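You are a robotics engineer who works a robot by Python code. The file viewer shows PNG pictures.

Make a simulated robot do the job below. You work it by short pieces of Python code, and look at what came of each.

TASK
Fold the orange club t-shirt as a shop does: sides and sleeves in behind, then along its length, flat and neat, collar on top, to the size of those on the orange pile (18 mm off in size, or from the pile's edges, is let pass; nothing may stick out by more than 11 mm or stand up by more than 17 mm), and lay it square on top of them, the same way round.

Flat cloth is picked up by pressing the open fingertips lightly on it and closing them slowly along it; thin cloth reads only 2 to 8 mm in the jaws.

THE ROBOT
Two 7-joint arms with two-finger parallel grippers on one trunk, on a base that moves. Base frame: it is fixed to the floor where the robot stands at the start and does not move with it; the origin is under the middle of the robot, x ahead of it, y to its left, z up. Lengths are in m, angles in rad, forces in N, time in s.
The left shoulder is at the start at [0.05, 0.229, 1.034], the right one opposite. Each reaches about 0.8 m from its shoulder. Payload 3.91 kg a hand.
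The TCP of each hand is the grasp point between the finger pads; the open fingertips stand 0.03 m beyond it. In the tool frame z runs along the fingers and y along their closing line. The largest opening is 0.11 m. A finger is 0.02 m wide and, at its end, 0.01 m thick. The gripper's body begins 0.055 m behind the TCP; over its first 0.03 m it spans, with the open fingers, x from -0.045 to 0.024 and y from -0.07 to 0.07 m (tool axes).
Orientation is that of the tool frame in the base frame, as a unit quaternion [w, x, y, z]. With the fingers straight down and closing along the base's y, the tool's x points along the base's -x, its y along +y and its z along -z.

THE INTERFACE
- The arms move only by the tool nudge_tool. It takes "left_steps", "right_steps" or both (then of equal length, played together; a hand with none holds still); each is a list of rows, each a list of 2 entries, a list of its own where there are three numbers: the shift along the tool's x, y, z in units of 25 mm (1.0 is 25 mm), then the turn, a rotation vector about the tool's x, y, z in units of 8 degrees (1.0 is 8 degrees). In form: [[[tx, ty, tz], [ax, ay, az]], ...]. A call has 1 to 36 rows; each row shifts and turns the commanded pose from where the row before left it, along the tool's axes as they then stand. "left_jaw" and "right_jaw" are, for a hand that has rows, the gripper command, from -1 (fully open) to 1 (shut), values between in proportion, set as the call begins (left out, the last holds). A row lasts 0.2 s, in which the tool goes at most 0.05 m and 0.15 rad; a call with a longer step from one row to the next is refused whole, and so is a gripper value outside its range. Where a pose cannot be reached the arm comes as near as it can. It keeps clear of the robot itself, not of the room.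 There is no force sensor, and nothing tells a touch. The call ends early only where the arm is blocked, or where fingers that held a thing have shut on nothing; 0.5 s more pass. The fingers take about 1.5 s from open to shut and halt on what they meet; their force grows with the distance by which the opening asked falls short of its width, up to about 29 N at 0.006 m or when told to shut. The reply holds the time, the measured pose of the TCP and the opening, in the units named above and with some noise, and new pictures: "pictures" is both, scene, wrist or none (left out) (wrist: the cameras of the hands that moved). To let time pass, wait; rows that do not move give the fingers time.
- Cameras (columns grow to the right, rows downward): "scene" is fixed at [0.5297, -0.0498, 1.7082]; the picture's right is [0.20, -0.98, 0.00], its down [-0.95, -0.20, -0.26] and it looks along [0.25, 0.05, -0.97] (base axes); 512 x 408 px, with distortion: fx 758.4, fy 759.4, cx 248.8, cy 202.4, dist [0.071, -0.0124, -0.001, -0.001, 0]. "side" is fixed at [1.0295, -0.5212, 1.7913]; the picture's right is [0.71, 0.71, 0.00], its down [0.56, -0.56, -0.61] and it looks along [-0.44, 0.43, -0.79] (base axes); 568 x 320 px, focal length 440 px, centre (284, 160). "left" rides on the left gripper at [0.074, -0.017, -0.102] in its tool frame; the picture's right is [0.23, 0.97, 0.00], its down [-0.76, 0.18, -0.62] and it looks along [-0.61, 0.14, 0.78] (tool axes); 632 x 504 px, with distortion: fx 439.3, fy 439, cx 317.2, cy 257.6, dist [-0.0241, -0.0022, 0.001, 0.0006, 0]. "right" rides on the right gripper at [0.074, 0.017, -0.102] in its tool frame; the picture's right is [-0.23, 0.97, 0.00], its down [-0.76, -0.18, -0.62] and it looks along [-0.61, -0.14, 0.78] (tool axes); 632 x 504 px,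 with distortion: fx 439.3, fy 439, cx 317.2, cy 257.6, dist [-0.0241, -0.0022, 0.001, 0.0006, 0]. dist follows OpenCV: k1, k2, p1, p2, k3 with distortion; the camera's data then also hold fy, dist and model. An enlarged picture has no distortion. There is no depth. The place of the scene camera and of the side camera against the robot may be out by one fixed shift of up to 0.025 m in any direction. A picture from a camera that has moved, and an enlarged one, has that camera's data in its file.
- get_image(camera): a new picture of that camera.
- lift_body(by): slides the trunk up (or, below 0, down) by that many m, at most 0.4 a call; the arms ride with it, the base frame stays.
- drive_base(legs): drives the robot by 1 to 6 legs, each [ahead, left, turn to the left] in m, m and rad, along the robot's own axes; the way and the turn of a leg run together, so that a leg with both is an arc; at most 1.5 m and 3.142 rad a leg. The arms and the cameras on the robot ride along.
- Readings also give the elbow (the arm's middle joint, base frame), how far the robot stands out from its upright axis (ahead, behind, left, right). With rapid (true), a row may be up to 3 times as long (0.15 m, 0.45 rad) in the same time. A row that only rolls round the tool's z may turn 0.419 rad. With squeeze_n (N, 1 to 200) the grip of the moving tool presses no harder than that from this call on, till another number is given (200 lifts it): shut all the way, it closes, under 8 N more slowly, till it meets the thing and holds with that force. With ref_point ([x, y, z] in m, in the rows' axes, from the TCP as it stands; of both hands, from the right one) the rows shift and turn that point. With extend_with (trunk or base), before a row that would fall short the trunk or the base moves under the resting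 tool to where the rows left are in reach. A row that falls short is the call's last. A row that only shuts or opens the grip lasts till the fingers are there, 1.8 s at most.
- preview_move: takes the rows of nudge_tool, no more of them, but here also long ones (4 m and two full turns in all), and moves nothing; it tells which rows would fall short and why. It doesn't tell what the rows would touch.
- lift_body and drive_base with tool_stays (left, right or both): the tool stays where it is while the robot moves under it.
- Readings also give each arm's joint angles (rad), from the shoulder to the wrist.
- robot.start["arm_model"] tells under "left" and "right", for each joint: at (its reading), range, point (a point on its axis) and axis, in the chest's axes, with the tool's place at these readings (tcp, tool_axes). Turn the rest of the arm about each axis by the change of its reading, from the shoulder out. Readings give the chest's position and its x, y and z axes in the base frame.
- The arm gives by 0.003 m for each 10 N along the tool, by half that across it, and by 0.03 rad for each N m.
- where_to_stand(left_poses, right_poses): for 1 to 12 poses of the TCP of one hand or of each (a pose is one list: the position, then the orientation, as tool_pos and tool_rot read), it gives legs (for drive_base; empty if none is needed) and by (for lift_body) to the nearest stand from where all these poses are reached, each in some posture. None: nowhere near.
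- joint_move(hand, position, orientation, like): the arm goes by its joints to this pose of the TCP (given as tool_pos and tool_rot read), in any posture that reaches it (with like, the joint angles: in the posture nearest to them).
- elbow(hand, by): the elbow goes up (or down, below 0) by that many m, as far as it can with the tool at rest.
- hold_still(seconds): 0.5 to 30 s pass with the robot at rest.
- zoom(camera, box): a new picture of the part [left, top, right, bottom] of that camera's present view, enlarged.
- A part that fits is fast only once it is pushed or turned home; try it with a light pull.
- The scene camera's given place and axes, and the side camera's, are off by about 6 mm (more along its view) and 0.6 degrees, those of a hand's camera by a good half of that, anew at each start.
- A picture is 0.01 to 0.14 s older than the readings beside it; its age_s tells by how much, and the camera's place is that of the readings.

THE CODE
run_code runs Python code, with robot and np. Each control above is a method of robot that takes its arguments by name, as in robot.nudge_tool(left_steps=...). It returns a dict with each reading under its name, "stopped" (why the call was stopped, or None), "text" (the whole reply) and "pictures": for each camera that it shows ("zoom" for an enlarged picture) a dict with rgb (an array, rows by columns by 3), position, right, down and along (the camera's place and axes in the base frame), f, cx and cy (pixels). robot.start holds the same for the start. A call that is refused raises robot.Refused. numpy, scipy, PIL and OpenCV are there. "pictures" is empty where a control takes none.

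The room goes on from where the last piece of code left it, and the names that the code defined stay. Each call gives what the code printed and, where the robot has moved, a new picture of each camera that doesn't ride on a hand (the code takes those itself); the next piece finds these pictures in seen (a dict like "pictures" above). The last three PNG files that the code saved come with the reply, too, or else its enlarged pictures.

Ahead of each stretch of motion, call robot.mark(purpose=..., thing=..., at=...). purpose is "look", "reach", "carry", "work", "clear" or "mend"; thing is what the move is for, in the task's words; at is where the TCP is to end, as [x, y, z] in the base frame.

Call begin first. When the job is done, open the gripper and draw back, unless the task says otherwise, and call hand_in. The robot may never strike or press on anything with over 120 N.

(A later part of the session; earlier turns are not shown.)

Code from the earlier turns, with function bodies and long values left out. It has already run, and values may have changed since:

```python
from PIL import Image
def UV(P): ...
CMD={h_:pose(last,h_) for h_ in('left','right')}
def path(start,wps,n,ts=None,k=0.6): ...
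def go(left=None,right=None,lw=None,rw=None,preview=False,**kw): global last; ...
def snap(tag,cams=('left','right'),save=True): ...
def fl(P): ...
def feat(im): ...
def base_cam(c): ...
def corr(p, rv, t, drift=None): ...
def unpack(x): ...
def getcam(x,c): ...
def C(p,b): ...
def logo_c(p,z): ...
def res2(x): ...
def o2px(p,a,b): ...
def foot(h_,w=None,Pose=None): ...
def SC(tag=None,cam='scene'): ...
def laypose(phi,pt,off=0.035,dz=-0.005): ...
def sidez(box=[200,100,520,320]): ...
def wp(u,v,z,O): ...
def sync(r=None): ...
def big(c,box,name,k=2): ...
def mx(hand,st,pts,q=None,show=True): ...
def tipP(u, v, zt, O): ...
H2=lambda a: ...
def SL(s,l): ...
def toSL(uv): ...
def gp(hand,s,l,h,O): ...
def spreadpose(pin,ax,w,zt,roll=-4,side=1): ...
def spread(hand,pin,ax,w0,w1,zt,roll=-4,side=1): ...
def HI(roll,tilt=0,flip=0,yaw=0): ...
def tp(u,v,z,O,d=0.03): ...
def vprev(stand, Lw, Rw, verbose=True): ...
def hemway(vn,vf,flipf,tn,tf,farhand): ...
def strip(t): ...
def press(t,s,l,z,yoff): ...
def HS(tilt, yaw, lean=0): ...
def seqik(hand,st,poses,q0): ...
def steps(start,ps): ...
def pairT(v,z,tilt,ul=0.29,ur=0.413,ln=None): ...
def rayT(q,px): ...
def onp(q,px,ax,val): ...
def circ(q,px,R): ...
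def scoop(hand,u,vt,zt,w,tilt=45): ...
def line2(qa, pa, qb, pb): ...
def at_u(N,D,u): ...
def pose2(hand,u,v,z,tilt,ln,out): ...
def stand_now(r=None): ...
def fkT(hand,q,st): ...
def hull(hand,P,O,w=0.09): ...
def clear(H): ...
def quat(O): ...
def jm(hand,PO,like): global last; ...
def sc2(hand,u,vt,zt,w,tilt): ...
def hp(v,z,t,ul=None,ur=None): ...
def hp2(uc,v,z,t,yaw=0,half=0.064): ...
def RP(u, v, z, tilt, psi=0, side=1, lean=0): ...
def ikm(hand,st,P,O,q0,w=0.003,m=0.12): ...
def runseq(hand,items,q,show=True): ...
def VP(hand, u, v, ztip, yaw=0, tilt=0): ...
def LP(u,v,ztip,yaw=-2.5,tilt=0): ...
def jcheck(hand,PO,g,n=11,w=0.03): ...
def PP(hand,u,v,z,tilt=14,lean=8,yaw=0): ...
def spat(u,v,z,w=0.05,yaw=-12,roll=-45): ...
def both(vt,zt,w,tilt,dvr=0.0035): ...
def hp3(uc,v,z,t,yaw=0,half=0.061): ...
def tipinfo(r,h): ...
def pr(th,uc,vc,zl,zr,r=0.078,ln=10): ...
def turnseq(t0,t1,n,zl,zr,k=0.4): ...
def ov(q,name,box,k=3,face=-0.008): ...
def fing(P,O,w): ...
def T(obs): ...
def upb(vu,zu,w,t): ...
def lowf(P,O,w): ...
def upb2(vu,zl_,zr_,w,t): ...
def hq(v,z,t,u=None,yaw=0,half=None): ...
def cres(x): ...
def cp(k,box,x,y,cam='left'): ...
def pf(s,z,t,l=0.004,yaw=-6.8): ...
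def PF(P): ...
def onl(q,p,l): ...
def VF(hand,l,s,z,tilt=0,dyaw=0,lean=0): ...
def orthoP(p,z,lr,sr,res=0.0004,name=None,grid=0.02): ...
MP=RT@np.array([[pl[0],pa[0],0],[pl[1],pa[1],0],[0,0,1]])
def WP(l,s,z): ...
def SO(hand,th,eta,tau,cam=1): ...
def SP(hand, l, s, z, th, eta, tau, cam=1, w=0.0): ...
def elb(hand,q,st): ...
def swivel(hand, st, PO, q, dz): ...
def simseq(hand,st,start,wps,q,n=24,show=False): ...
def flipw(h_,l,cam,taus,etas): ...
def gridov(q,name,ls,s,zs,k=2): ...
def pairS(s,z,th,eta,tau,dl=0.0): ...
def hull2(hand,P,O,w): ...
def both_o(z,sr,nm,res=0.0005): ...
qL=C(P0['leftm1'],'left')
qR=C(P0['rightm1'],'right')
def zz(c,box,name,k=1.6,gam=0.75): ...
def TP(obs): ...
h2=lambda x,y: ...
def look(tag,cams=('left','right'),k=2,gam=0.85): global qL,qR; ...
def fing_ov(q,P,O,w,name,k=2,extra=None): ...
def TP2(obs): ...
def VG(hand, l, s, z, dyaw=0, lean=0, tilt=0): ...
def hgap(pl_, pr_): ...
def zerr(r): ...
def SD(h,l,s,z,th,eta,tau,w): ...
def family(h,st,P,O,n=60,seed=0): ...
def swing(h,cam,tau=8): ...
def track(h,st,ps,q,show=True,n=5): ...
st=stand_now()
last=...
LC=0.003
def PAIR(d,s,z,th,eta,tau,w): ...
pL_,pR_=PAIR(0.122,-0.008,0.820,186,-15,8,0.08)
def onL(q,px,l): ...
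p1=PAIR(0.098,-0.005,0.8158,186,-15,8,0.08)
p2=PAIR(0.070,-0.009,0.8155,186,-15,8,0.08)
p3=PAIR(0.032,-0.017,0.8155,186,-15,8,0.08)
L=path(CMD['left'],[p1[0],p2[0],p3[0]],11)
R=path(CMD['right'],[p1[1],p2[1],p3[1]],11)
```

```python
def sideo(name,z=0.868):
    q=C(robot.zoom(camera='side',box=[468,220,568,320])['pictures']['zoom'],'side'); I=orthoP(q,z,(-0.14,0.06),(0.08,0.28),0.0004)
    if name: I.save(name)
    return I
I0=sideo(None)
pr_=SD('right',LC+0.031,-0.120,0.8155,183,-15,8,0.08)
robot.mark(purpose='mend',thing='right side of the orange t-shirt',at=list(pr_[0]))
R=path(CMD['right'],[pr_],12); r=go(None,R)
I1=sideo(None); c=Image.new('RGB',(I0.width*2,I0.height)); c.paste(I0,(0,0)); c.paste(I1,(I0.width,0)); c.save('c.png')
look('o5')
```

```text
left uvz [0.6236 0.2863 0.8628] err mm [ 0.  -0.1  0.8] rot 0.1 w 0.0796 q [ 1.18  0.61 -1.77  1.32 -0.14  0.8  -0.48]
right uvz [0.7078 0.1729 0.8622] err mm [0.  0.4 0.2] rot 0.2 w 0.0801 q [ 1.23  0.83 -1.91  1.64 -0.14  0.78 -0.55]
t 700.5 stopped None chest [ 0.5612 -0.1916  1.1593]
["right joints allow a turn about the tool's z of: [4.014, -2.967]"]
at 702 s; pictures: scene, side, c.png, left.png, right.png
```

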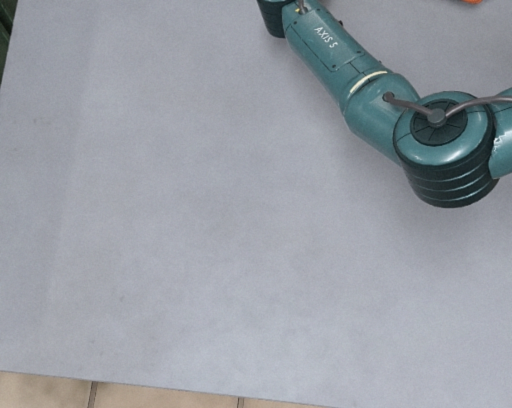

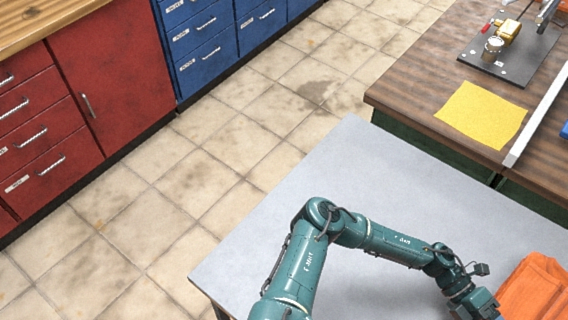

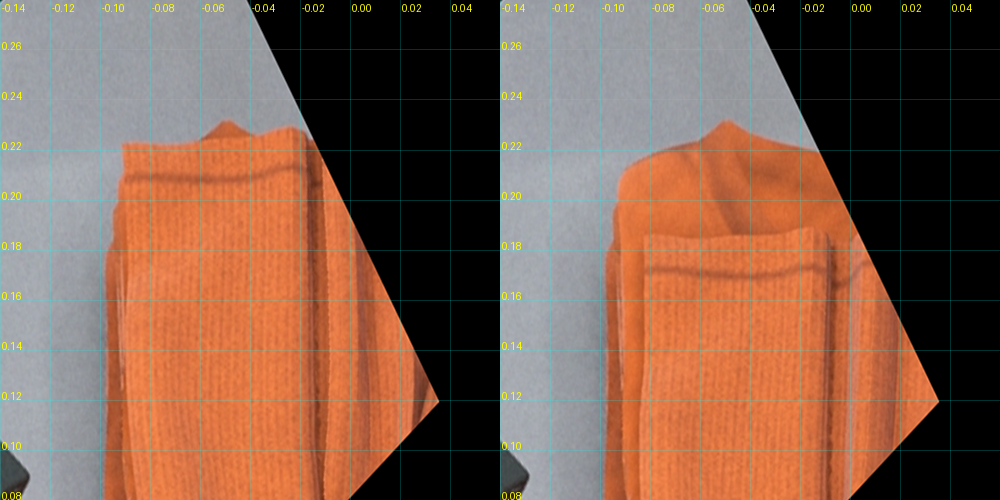

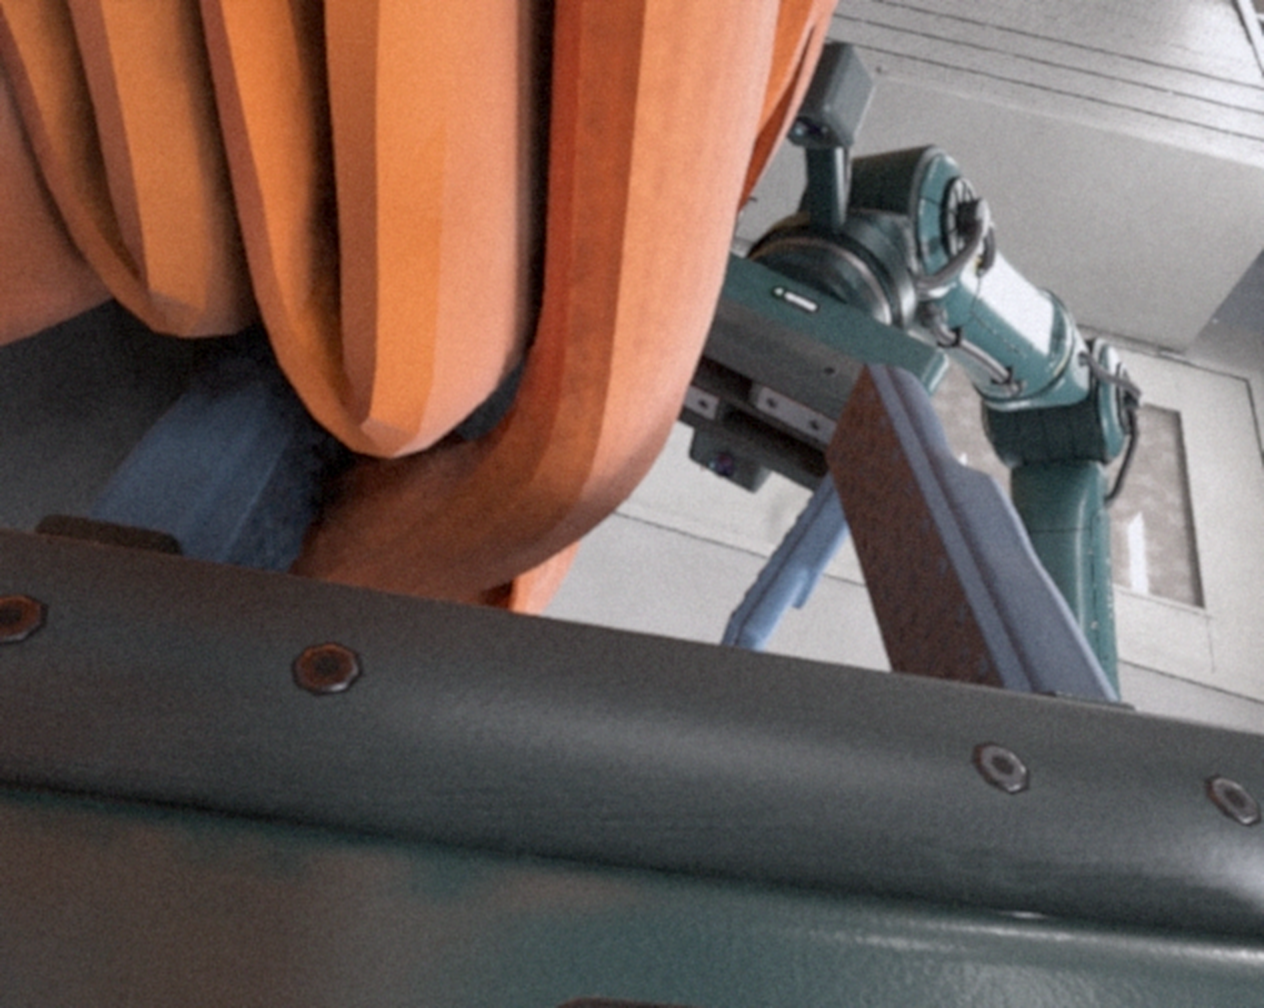

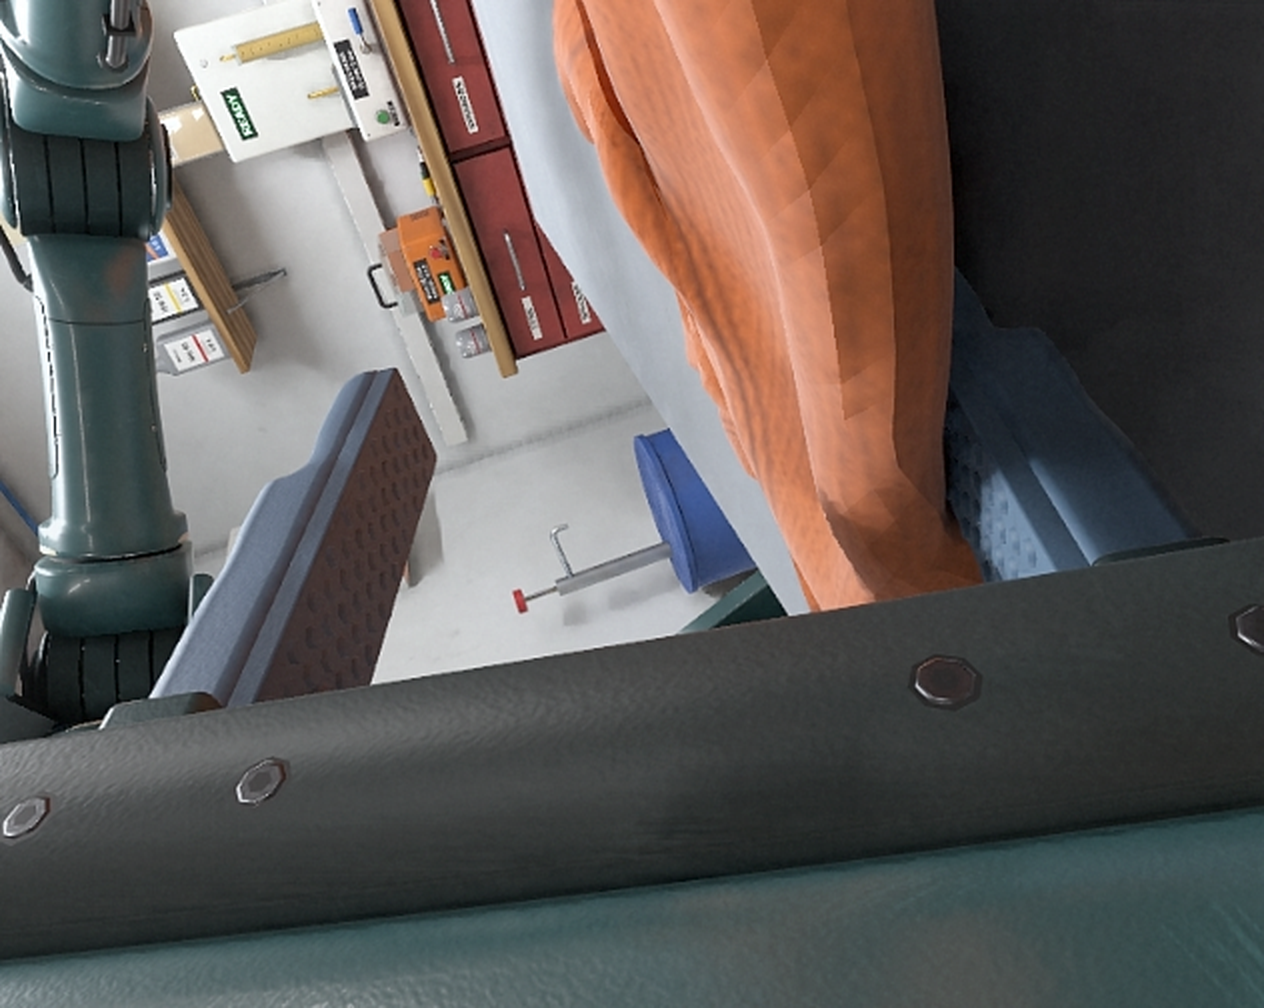

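```python
def PD(h,l,s,z,tau=-28,eta=-90,th=180):
    O=SO(h,th,eta,tau,-1); return (WP(l,s,z)-O[:,2]*0.03,O)
qc={h:np.array(last[h+'_joint angles']) for h in('left','right')}; st=stand_now()
o1=SD('left',LC-0.115,-0.006,0.818,186,-15,8,0.08); o2=SD('left',LC-0.15,0.0,0.89,184,-30,2,0.08)
seqL=[CMD['left'],o1,o2,PD('left',-0.06,0.09,0.935,-20,-65),PD('left',0.006,0.125,0.895,-25),PD('left',0.006,0.125,0.868,-25),PD('left',0.0,0.21,0.868,-30)]
track('left',st,seqL,qc['left'])
print((MP.T@seqL[-1][1]).round(2))
for p in seqL[1:]:
    H=PF(hull2('left',*p,0.04)); print(H[:,2].min().round(3),hgap(p,CMD['right']))
```

```text
0.0 [ 1.19  0.75 -1.78  1.27 -0.14  0.99 -0.52] elb [0.2  0.16 1.07]
     0.0 [ 1.57  0.91 -1.97  1.59 -0.36  0.75 -0.1 ] elb [0.16 0.15 1.15]
     0.0 [ 2.09  0.26 -2.52  1.53 -0.83  0.37  0.87] elb [0.33 0.18 1.29]
     0.0 [ 1.91 -0.19 -2.52  1.06 -1.12  0.75  1.15] elb [0.47 0.17 1.24]
     0.0 [ 1.84 -0.19 -2.52  1.03 -1.18  0.74  1.18] elb [0.47 0.18 1.22]
     0.0 [ 1.53 -0.29 -2.44  0.35 -1.12  0.86  0.77] elb [0.5  0.17 1.13]
[[-0.    1.    0.  ]
 [ 0.87 -0.    0.5 ]
 [ 0.5   0.   -0.87]]
0.809 0.145
0.898 0.177
0.919 0.173
0.891 0.101
0.864 0.087
0.863 0.149
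at 702 s; pictures: none, as the robot has not moved
```

```python
for eta,tau in((-50,-25),(-55,-32)):
    seqL=[CMD['left'],o1,o2,PD('left',-0.06,0.09,0.93,-15,-42),PD('left',0.008,0.12,0.895,tau,eta),PD('left',0.008,0.12,0.868,tau,eta),PD('left',0.002,0.205,0.868,tau,eta),PD('left',0.002,0.11,0.90,tau,eta),o2,o1]
    print(eta,tau); track('left',st,seqL,qc['left'])
    H=PF(hull2('left',*seqL[5],0.0)); print(np.sort(H[:,2])[:8].round(3))
```

```text
-50 -25
     0.0 [ 1.19  0.75 -1.78  1.27 -0.14  0.99 -0.52] elb [0.2  0.16 1.07]
     0.0 [ 1.57  0.91 -1.97  1.59 -0.36  0.75 -0.1 ] elb [0.16 0.15 1.15]
     0.0 [ 1.78  0.57 -2.19  1.46 -0.46  0.4   0.27] elb [0.25 0.19 1.2 ]
     0.0 [ 1.86  0.18 -2.47  1.36 -0.42  0.08  0.5 ] elb [0.36 0.2  1.23]
     0.0 [ 1.79  0.18 -2.46  1.32 -0.44  0.06  0.47] elb [0.37 0.21 1.21]
     0.0 [ 1.55  0.1  -2.22  0.74 -0.43  0.44  0.26] elb [0.39 0.21 1.14]
     0.0 [ 1.9   0.2  -2.49  1.43 -0.39  0.05  0.48] elb [0.36 0.2  1.24]
     0.0 [ 1.6   0.9  -2.02  1.59 -0.32  0.74 -0.13] elb [0.16 0.15 1.16]
     0.0 [ 1.22  0.75 -1.82  1.27 -0.11  0.98 -0.54] elb [0.2  0.16 1.07]
[0.858 0.865 0.867 0.871 0.878 0.888 0.89  0.911]
-55 -32
     0.0 [ 1.19  0.75 -1.78  1.27 -0.14  0.99 -0.52] elb [0.2  0.16 1.07]
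     0.0 [ 1.57  0.91 -1.97  1.59 -0.36  0.75 -0.1 ] elb [0.16 0.15 1.15]
     0.0 [ 1.78  0.57 -2.19  1.46 -0.46  0.4   0.27] elb [0.25 0.19 1.2 ]
     0.0 [ 1.69  0.31 -2.12  1.44 -2.08  0.4   1.84] elb [0.33 0.21 1.18]
     0.0 [ 1.62  0.31 -2.11  1.41 -2.16  0.39  1.88] elb [0.33 0.21 1.16]
     0.0 [ 1.47  0.18 -1.93  0.9  -1.44  0.41  0.97] elb [0.37 0.21 1.12]
     0.0 [ 1.61  0.39 -1.97  1.51 -2.13  0.51  1.77] elb [0.31 0.21 1.16]
     0.0 [ 1.18  0.94 -1.42  1.59 -0.79  0.88  0.18] elb [0.15 0.13 1.09]
     0.0 [ 0.91  0.74 -1.28  1.27 -0.56  1.06 -0.28] elb [0.19 0.13 1.01]
[0.858 0.867 0.867 0.869 0.878 0.888 0.897 0.918]
at 702 s; pictures: none, as the robot has not moved
```

```python
for eta,tau,s0,s1 in((-48,-5,0.03,0.125),(-48,-10,0.05,0.145),(-46,-14,0.08,0.17)):
    seqL=[o2,PD('left',-0.06,s0-0.02,0.93,tau/2,-42),PD('left',0.008,s0,0.868,tau,eta),PD('left',0.002,s1,0.868,tau,eta),PD('left',0.002,s0,0.90,tau,eta),o2,o1]
    print(eta,tau); track('left',st,seqL,[1.57,0.91,-1.97,1.59,-0.36,0.75,-0.1])
    H=PF(hull2('left',*seqL[3],0.0)); print(H[np.argsort(H[:,2])[:7]].round(3).tolist())
```

```text
-48 -5
     0.0 [ 1.81  0.66 -2.18  1.63 -0.48  0.54  0.29] elb [0.22 0.18 1.21]
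     0.0 [ 1.73  0.35 -2.26  1.45 -0.51  0.4   0.4 ] elb [0.31 0.21 1.19]
     0.0 [ 1.55  0.21 -2.11  0.86 -0.44  0.76  0.2 ] elb [0.36 0.21 1.14]
     0.0 [ 1.82  0.38 -2.27  1.5  -0.49  0.43  0.42] elb [0.31 0.21 1.22]
     0.0 [ 1.58  0.91 -1.98  1.59 -0.35  0.75 -0.1 ] elb [0.16 0.15 1.15]
     0.0 [ 1.2   0.75 -1.78  1.27 -0.14  0.99 -0.52] elb [0.2  0.16 1.07]
[[-0.005, 0.115, 0.861], [-0.006, 0.135, 0.862], [0.01, 0.115, 0.874], [0.009, 0.135, 0.875], [-0.104, 0.073, 0.881], [-0.108, 0.142, 0.886], [-0.124, 0.07, 0.903]]
-48 -10
     0.0 [ 1.8   0.63 -2.18  1.58 -0.48  0.53  0.28] elb [0.23 0.19 1.21]
     0.0 [ 1.75  0.33 -2.29  1.44 -0.51  0.3   0.41] elb [0.32 0.21 1.2 ]
     0.0 [ 1.55  0.19 -2.12  0.85 -0.44  0.68  0.21] elb [0.37 0.21 1.14]
     0.0 [ 1.83  0.35 -2.31  1.49 -0.49  0.33  0.44] elb [0.31 0.2  1.22]
     0.0 [ 1.58  0.91 -1.98  1.59 -0.35  0.75 -0.11] elb [0.16 0.15 1.15]
     0.0 [ 1.2   0.75 -1.79  1.27 -0.13  0.99 -0.52] elb [0.2  0.16 1.07]
[[-0.004, 0.135, 0.86], [-0.007, 0.155, 0.863], [0.011, 0.135, 0.873], [0.008, 0.155, 0.876], [-0.101, 0.086, 0.878], [-0.109, 0.154, 0.886], [-0.121, 0.081, 0.9]]
-46 -14
     0.0 [ 1.76  0.59 -2.15  1.47 -0.46  0.55  0.25] elb [0.24 0.19 1.2 ]
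     0.0 [ 1.7   0.33 -2.26  1.36 -0.49  0.28  0.37] elb [0.32 0.21 1.18]
     0.0 [ 1.5   0.17 -2.07  0.74 -0.43  0.66  0.16] elb [0.37 0.21 1.13]
     0.0 [ 1.78  0.35 -2.28  1.41 -0.47  0.3   0.39] elb [0.31 0.21 1.21]
     0.0 [ 1.58  0.91 -1.98  1.59 -0.35  0.75 -0.1 ] elb [0.16 0.15 1.15]
     0.0 [ 1.2   0.75 -1.78  1.27 -0.14  0.99 -0.52] elb [0.2  0.16 1.07]
[[-0.004, 0.16, 0.859], [-0.007, 0.18, 0.863], [-0.098, 0.106, 0.871], [0.011, 0.16, 0.873], [0.008, 0.18, 0.877], [-0.11, 0.173, 0.883], [-0.118, 0.099, 0.892]]
at 702 s; pictures: none, as the robot has not moved
```

```python
e0=PD('left',0.012,0.045,0.90,-8,-55); e1=PD('left',0.012,0.045,0.865,-8,-55)
robot.mark(purpose='mend',thing='lower half of the orange t-shirt',at=list(e1[0]))
o1=SD('left',LC-0.112,-0.006,0.8175,186,-15,8,0.08); o2=SD('left',LC-0.135,-0.002,0.875,184,-24,4,0.08)
L1=path(CMD['left'],[SD('left',LC-0.070,-0.009,0.816,186,-15,8,0.08),o1,o2],10,k=0.3)
L2=path(o2,[PD('left',-0.085,0.02,0.945,-2,-40),PD('left',-0.02,0.038,0.935,-6,-52),e0],11,k=0.3)+path(e0,[e1],5,k=0.5)
print(steps(CMD['left'],L1+L2)); 
print(min((PF(hull2('left',*p,0.08))[:,2]-np.where((PF(hull2('left',*p,0.08))[:,0]>-0.105)&(PF(hull2('left',*p,0.08))[:,1]>0.0),0.888,0.80)).min() for p in L2[:8]))
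go(L1+L2,None,preview=True)
```

```text
(np.float64(0.023), 0.073)
0.016045221532527076
every row is in reach
at 702 s; pictures: scene, side
```

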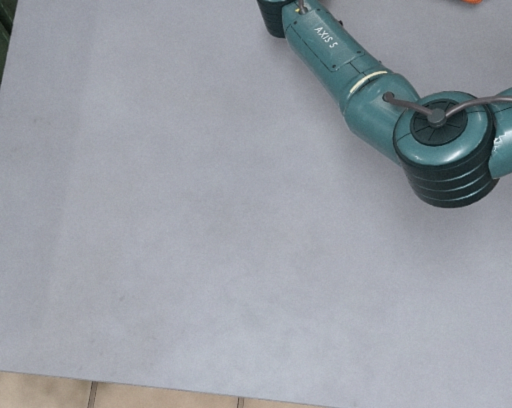

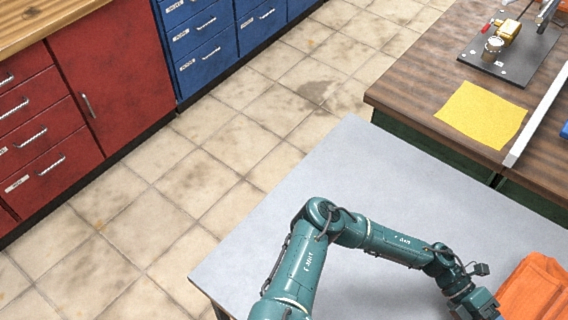

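```python
r=go(L1,None); r=go(L2[:7],None,lw=0.0)
look('o6',cams=('left',))
orthoP(qL,0.812,(-0.14,0.16),(-0.32,0.02),0.0004,'c.png')
```

```text
left uvz [0.5306 0.315  0.9243] err mm [-0.4  0.7  0.6] rot 0.2 w 0.0796 q [ 1.44  0.88 -1.89  1.51 -0.26  0.82 -0.24]
right uvz [0.7077 0.1731 0.8622] err mm [-0.   0.6  0.2] rot 0.2 w 0.0801 q [ 1.22  0.83 -1.91  1.64 -0.14  0.79 -0.55]
t 704.1 stopped None chest [ 0.5612 -0.1913  1.16  ]
["left joints allow a turn about the tool's z of: [3.142, -3.665]"]
left uvz [0.6148 0.3363 0.9621] err mm [0.2 0.4 0.3] rot 0.2 w 0.0 q [ 1.9   0.52 -2.26  1.56 -0.5   0.55  0.4 ]
right uvz [0.7073 0.1729 0.8622] err mm [-0.5  0.5  0.2] rot 0.2 w 0.0801 q [ 1.23  0.83 -1.91  1.64 -0.14  0.78 -0.55]
t 706.7 stopped None chest [ 0.5614 -0.1914  1.1593]
["left joints allow a turn about the tool's z of: [3.84, -2.967]"]
at 707 s; pictures: scene, side, left.png, c.png
```

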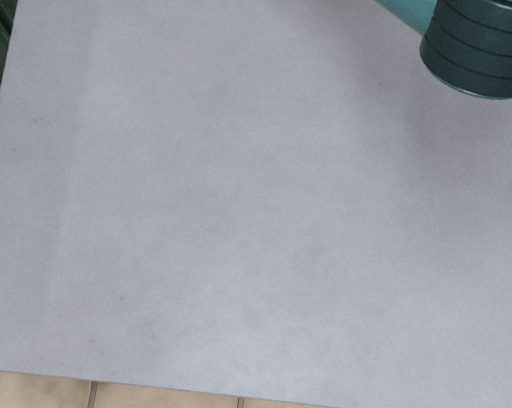

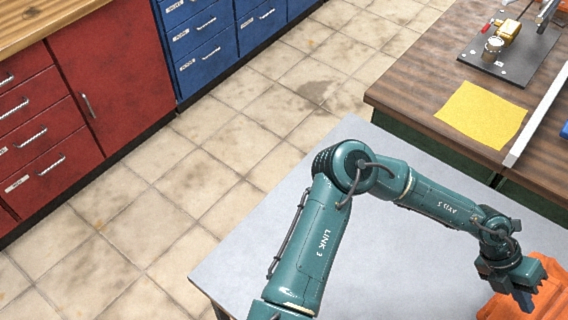

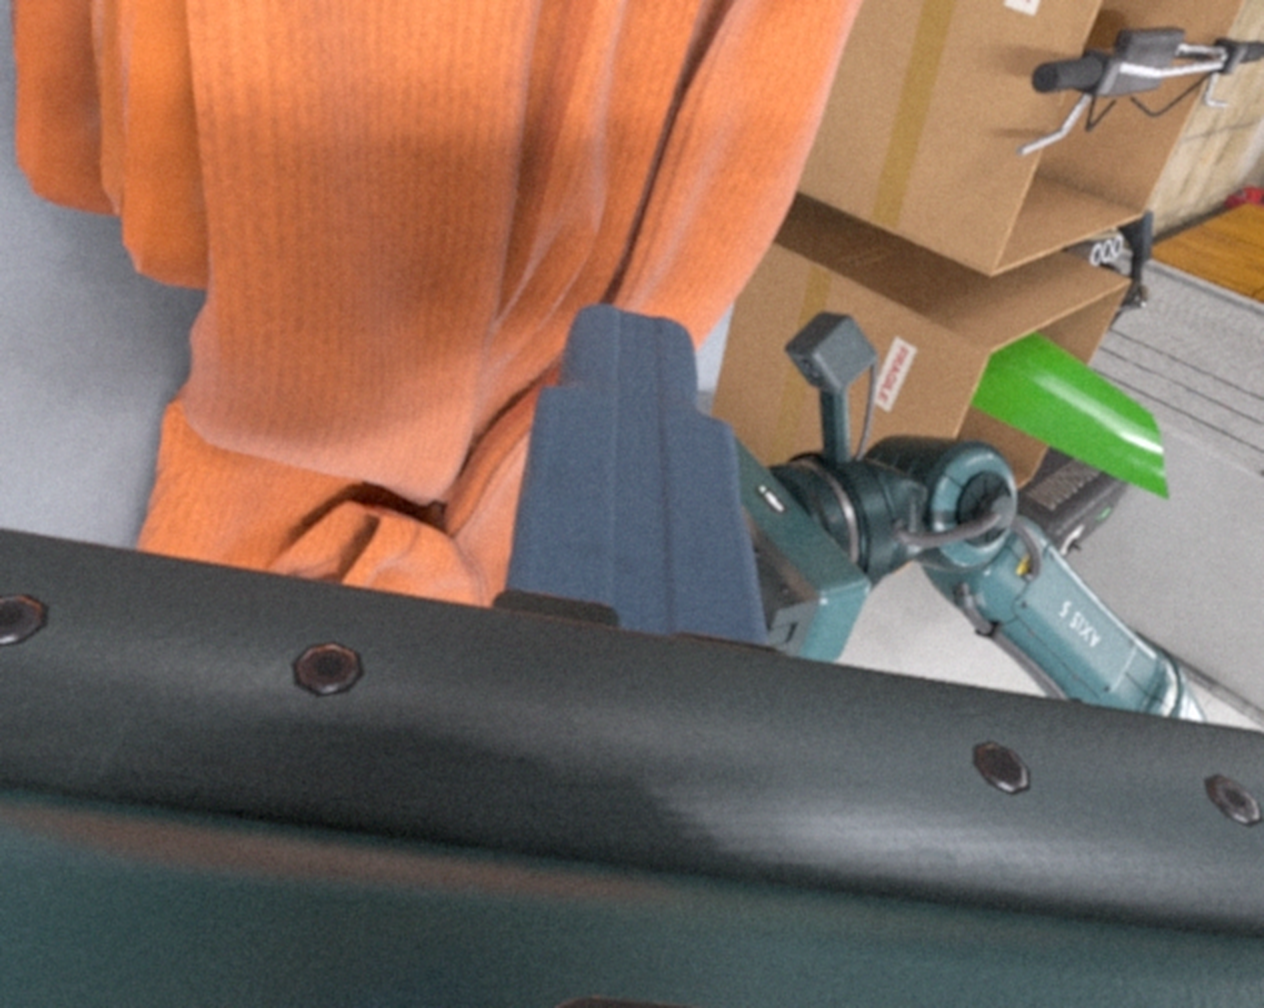

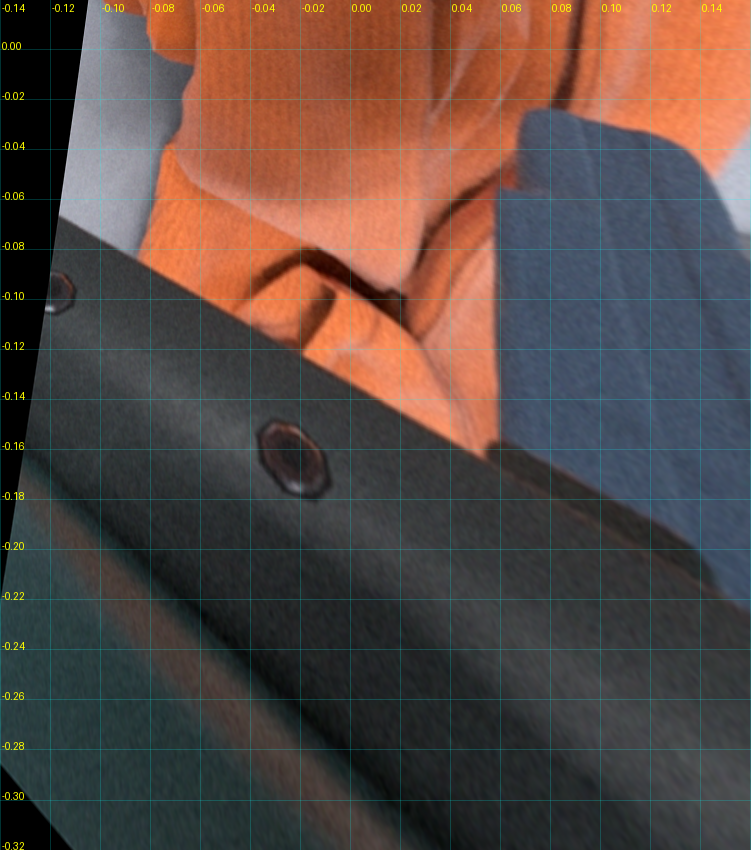

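```python
e0=PD('left',0.016,0.045,0.90,-8,-55); e1=PD('left',0.016,0.045,0.866,-8,-55)
L=path(CMD['left'],[e0,e1],8); r=go(L,None); print(zerr(r))
```

```text
left uvz [0.6778 0.3378 0.89  ] err mm [-0.1  0.3 -0.3] rot 0.3 w 0.0 q [ 1.81  0.22 -2.36  1.4  -0.55  0.38  0.55]
right uvz [0.7073 0.173  0.8622] err mm [-0.4  0.6  0.2] rot 0.3 w 0.0801 q [ 1.23  0.83 -1.91  1.64 -0.14  0.78 -0.55]
t 708.7 stopped None chest [ 0.5613 -0.1914  1.1593]
["left joints allow a turn about the tool's z of: [4.014, -2.793]"]
{'left': -0.3, 'right': 0.2}
at 709 s; pictures: scene, side
```

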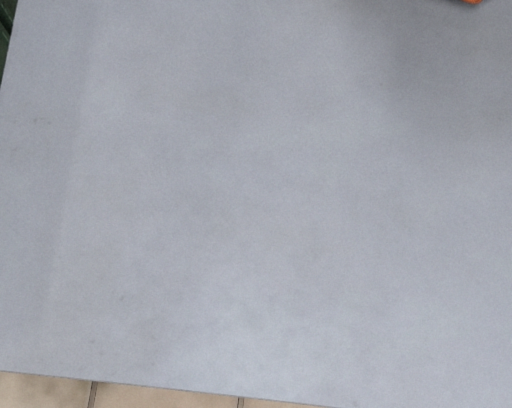

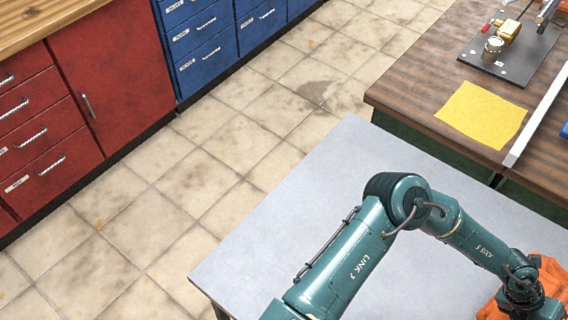

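```python
e1=PD('left',0.016,0.045,0.862,-8,-55)
r=go(path(CMD['left'],[e1],2),None); print(zerr(r))
```

```text
left uvz [0.6776 0.3377 0.8892] err mm [-0.3  0.1  2.9] rot 0.4 w 0.0 q [ 1.81  0.22 -2.36  1.4  -0.55  0.37  0.55]
right uvz [0.7072 0.1726 0.8624] err mm [-0.5  0.2  0.4] rot 0.3 w 0.0801 q [ 1.23  0.83 -1.91  1.64 -0.14  0.78 -0.55]
t 709.3 stopped None chest [ 0.5611 -0.1918  1.1595]
["left joints allow a turn about the tool's z of: [4.014, -2.793]"]
{'left': 2.9, 'right': 0.4}
at 709 s; pictures: scene, side
```

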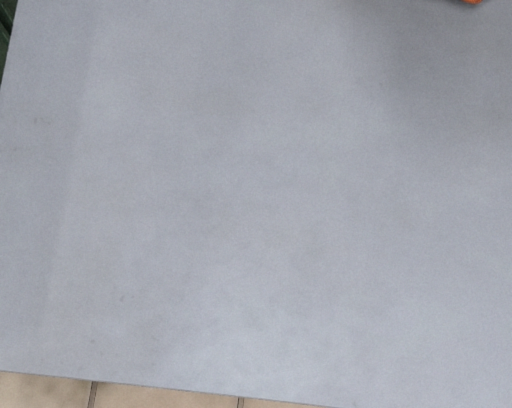

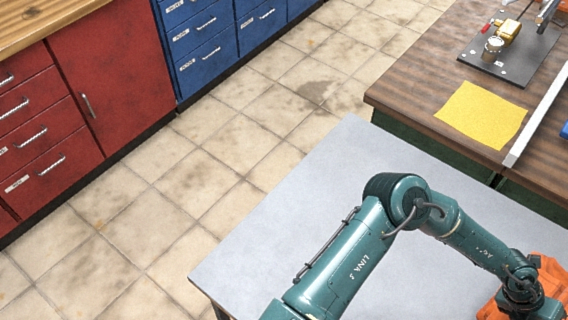

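```python
e2=PD('left',0.008,0.135,0.863,-8,-55)
L=path(PD('left',0.016,0.045,0.863,-8,-55),[e2],10); R=path(CMD['right'],[SD('right',LC+0.031,-0.085,0.8155,184,-15,8,0.08)],10)
robot.mark(purpose='mend',thing='the orange t-shirt',at=list(e2[0]))
r=go(L,R); print(zerr(r))
look('o7'); sideo('c.png')
```

```text
left uvz [0.6827 0.4272 0.888 ] err mm [-0.2 -0.5  0.7] rot 0.3 w 0.0 q [ 1.6   0.13 -2.2   0.83 -0.51  0.73  0.33]
right uvz [0.7121 0.2068 0.8626] err mm [-0.6  0.5  0.6] rot 0.4 w 0.0801 q [ 1.23  0.75 -1.88  1.5  -0.13  0.86 -0.53]
t 711.8 stopped None chest [ 0.5612 -0.1916  1.1594]
["left joints allow a turn about the tool's z of: [3.491, -2.793]", "right joints allow a turn about the tool's z of: [4.014, -2.967]"]
{'left': 0.7, 'right': 0.6}
at 712 s; pictures: scene, side, left.png, right.png, c.png
```

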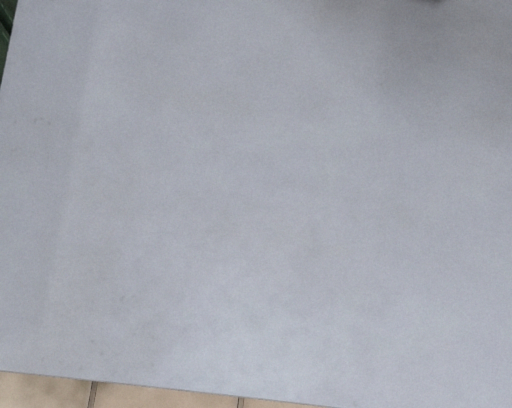

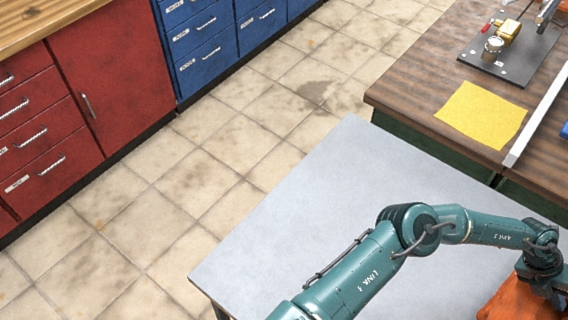

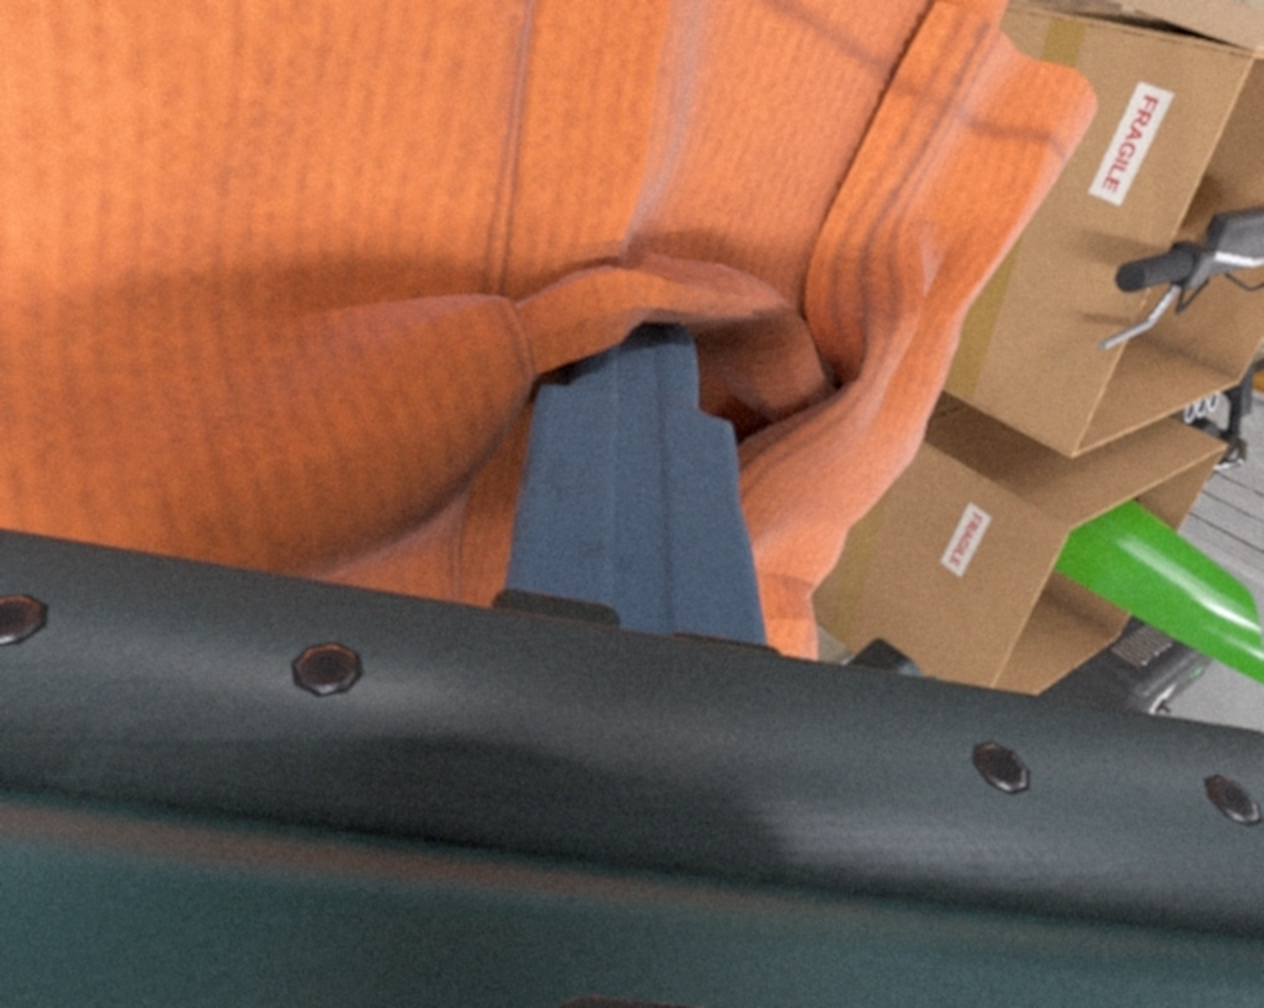

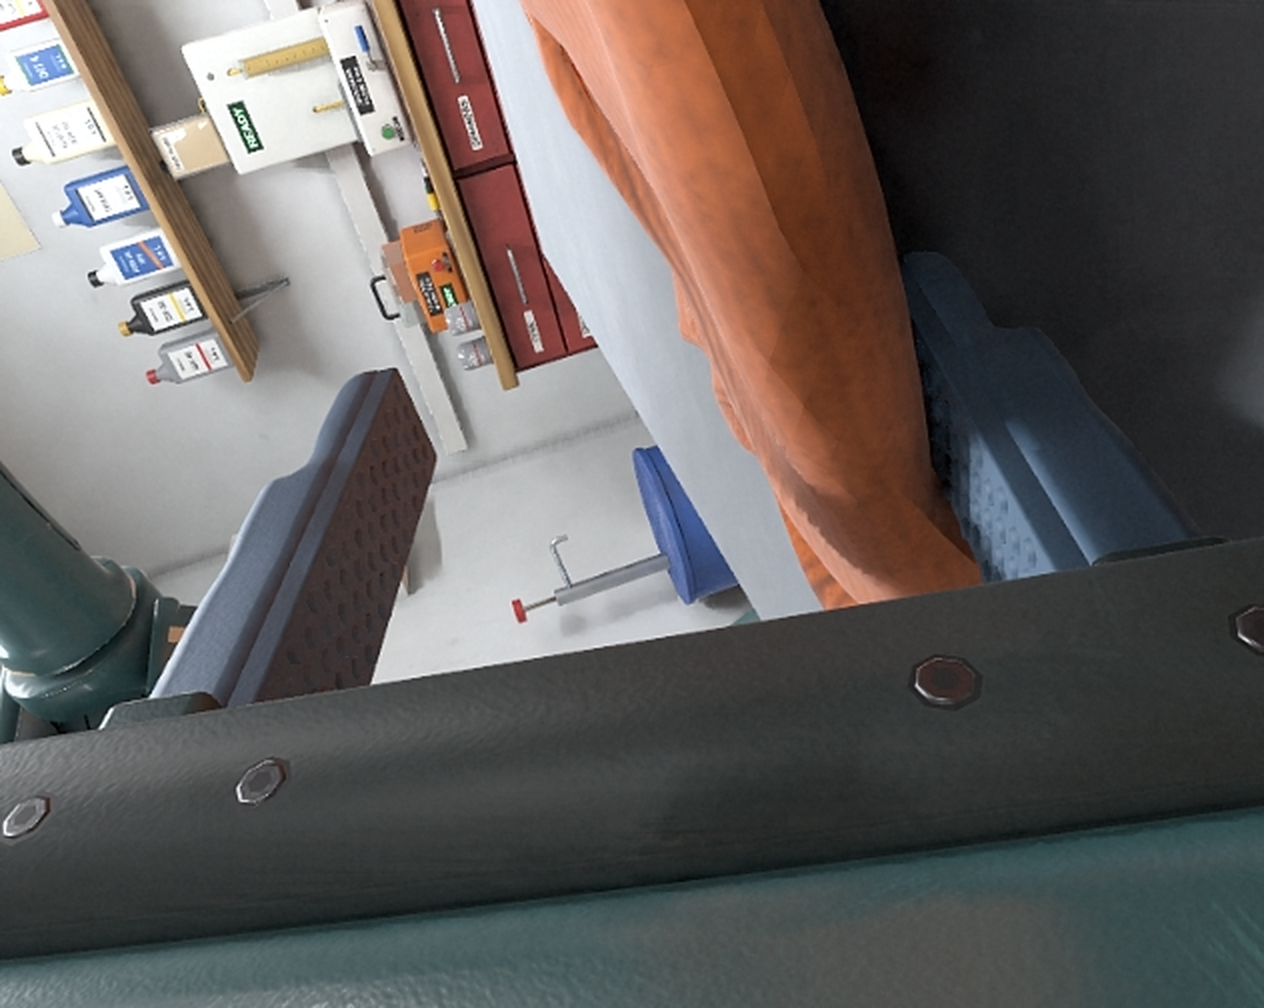

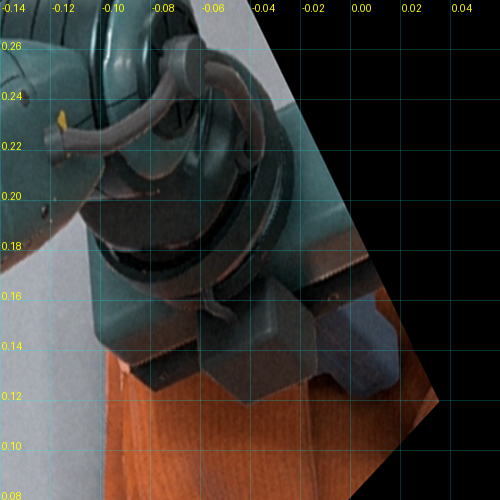

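```python
e3=PD('left',-0.035,0.10,0.99,-4,-58)
robot.mark(purpose='look',thing='the orange t-shirt',at=list(e3[0]))
L=path(CMD['left'],[PD('left',0.006,0.133,0.90,-8,-55),e3],8); print(steps(CMD['left'],L))
r=go(L[:4],None); r=go(L[4:],None,lw=0.10)
look('o8',cams=('left',)); orthoP(qL,0.868,(-0.14,0.14),(-0.10,0.28),0.0004,'c.png'); sideo('b.png')
```

```text
(np.float64(0.0229), 0.019)
left uvz [0.6724 0.4209 0.9599] err mm [-0.1 -0.2 -0.1] rot 0.2 w 0.0 q [ 1.78  0.18 -2.21  0.98 -0.52  0.8   0.44]
right uvz [0.712  0.207  0.8622] err mm [-0.7  0.8  0.2] rot 0.3 w 0.0801 q [ 1.23  0.75 -1.88  1.5  -0.13  0.86 -0.53]
t 713.3 stopped None chest [ 0.5611 -0.1911  1.1594]
["left joints allow a turn about the tool's z of: [3.665, -2.793]"]
left uvz [0.6372 0.4002 1.0148] err mm [ 0.4 -1.1 -0.6] rot 0.3 w 0.0892 q [ 1.93  0.3  -2.2   1.15 -0.56  0.89  0.5 ]
right uvz [0.7121 0.2069 0.8623] err mm [-0.6  0.6  0.3] rot 0.4 w 0.0801 q [ 1.23  0.75 -1.88  1.5  -0.13  0.86 -0.53]
t 714.5 stopped None chest [ 0.5612 -0.1912  1.1591]
["left joints allow a turn about the tool's z of: [3.665, -2.793]"]
at 715 s; pictures: scene, side, left.png, c.png, b.png
```

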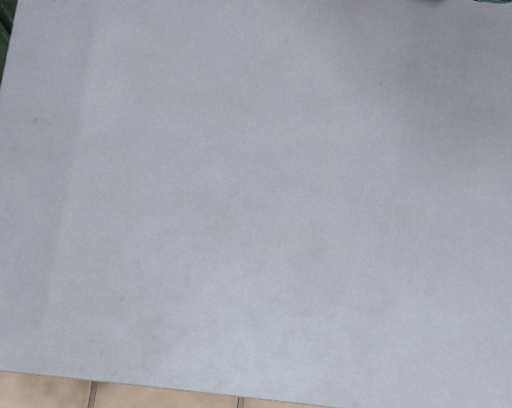

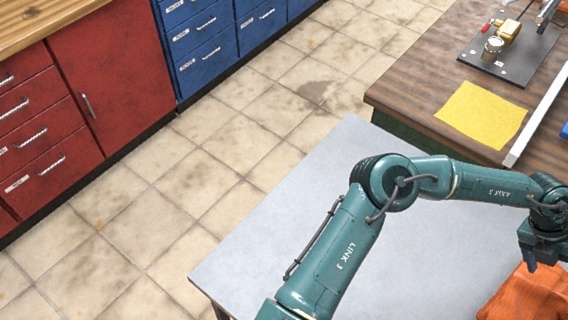

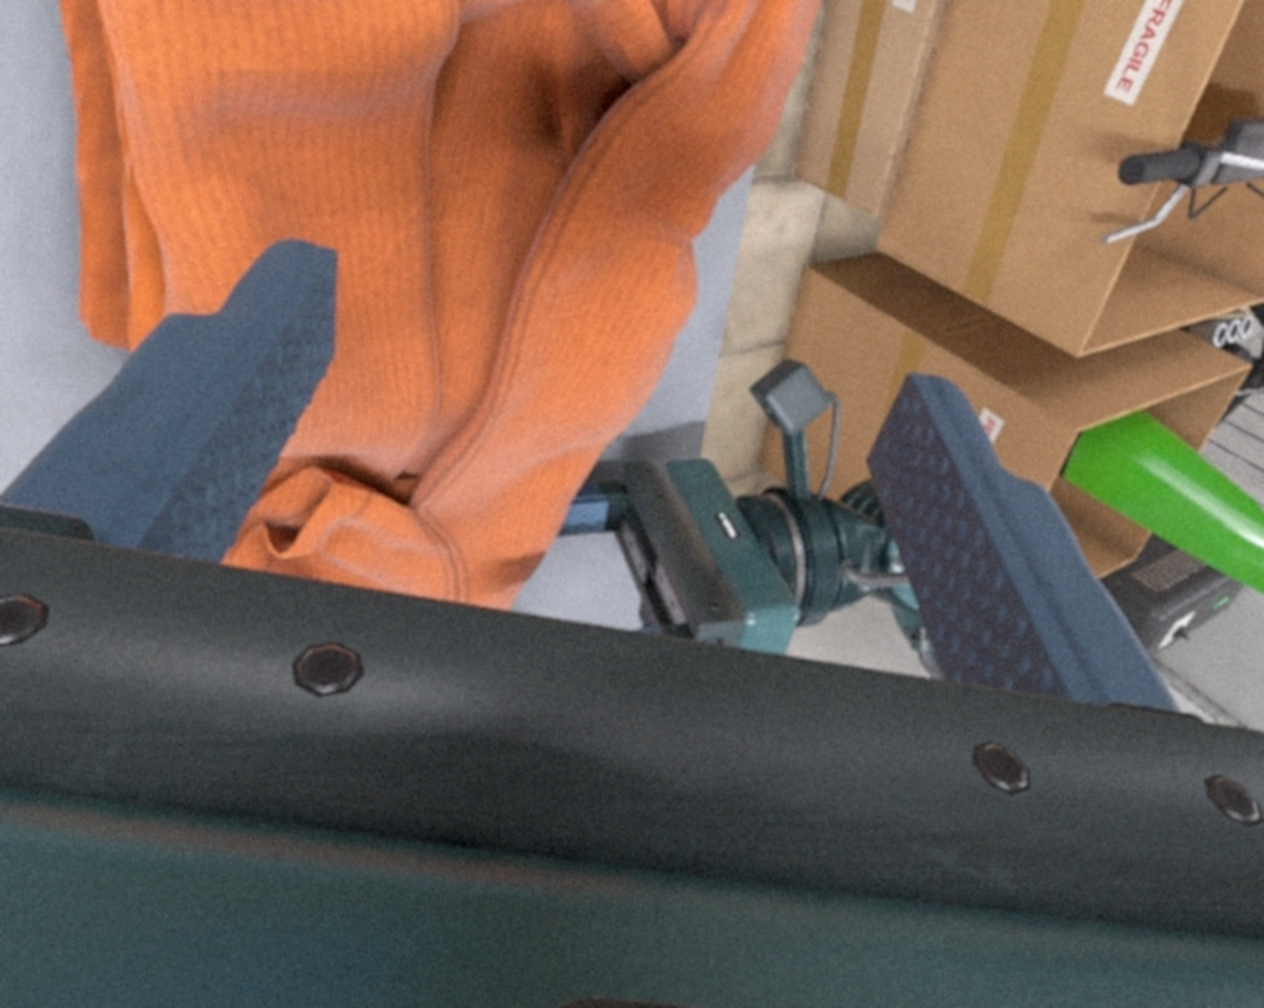

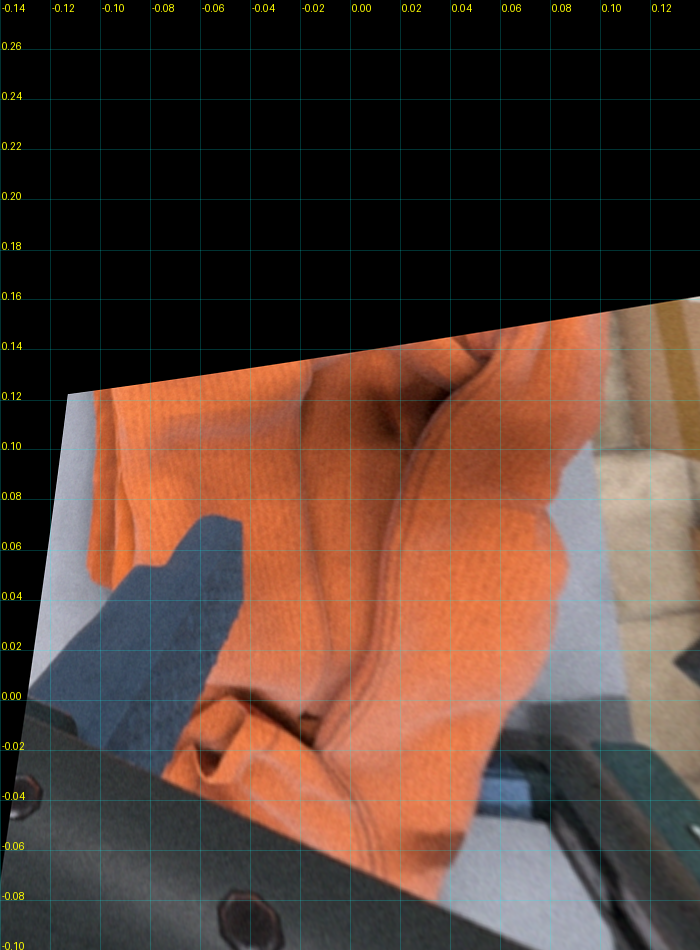

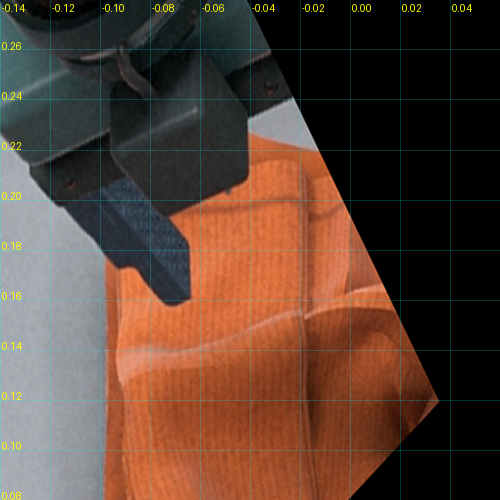

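```python
f0=PD('left',0.006,0.034,0.905,-8,-55); f1=PD('left',0.006,0.034,0.8635,-8,-55)
robot.mark(purpose='mend',thing='the orange t-shirt',at=list(PD('left',0.004,0.122,0.8635,-8,-55)[0]))
L=path(CMD['left'],[PD('left',-0.005,0.05,0.935,-7,-56),f0],7,k=0.3)+path(f0,[f1],5,k=0.5); print(steps(CMD['left'],L))
r=go(L,None,lw=0.0); print(zerr(r))
```

```text
(np.float64(0.0194), 0.015)
left uvz [0.6668 0.3281 0.8896] err mm [ 0.4 -0.1  1.8] rot 0.4 w 0.0 q [ 1.81  0.27 -2.34  1.48 -0.7   0.36  0.65]
right uvz [0.7118 0.2066 0.8627] err mm [-0.8  0.4  0.7] rot 0.3 w 0.0801 q [ 1.23  0.75 -1.88  1.5  -0.13  0.86 -0.53]
t 717.2 stopped None chest [ 0.5611 -0.1919  1.1591]
["left joints allow a turn about the tool's z of: [4.014, -2.793]"]
{'left': 1.8, 'right': 0.7}
at 717 s; pictures: scene, side
```

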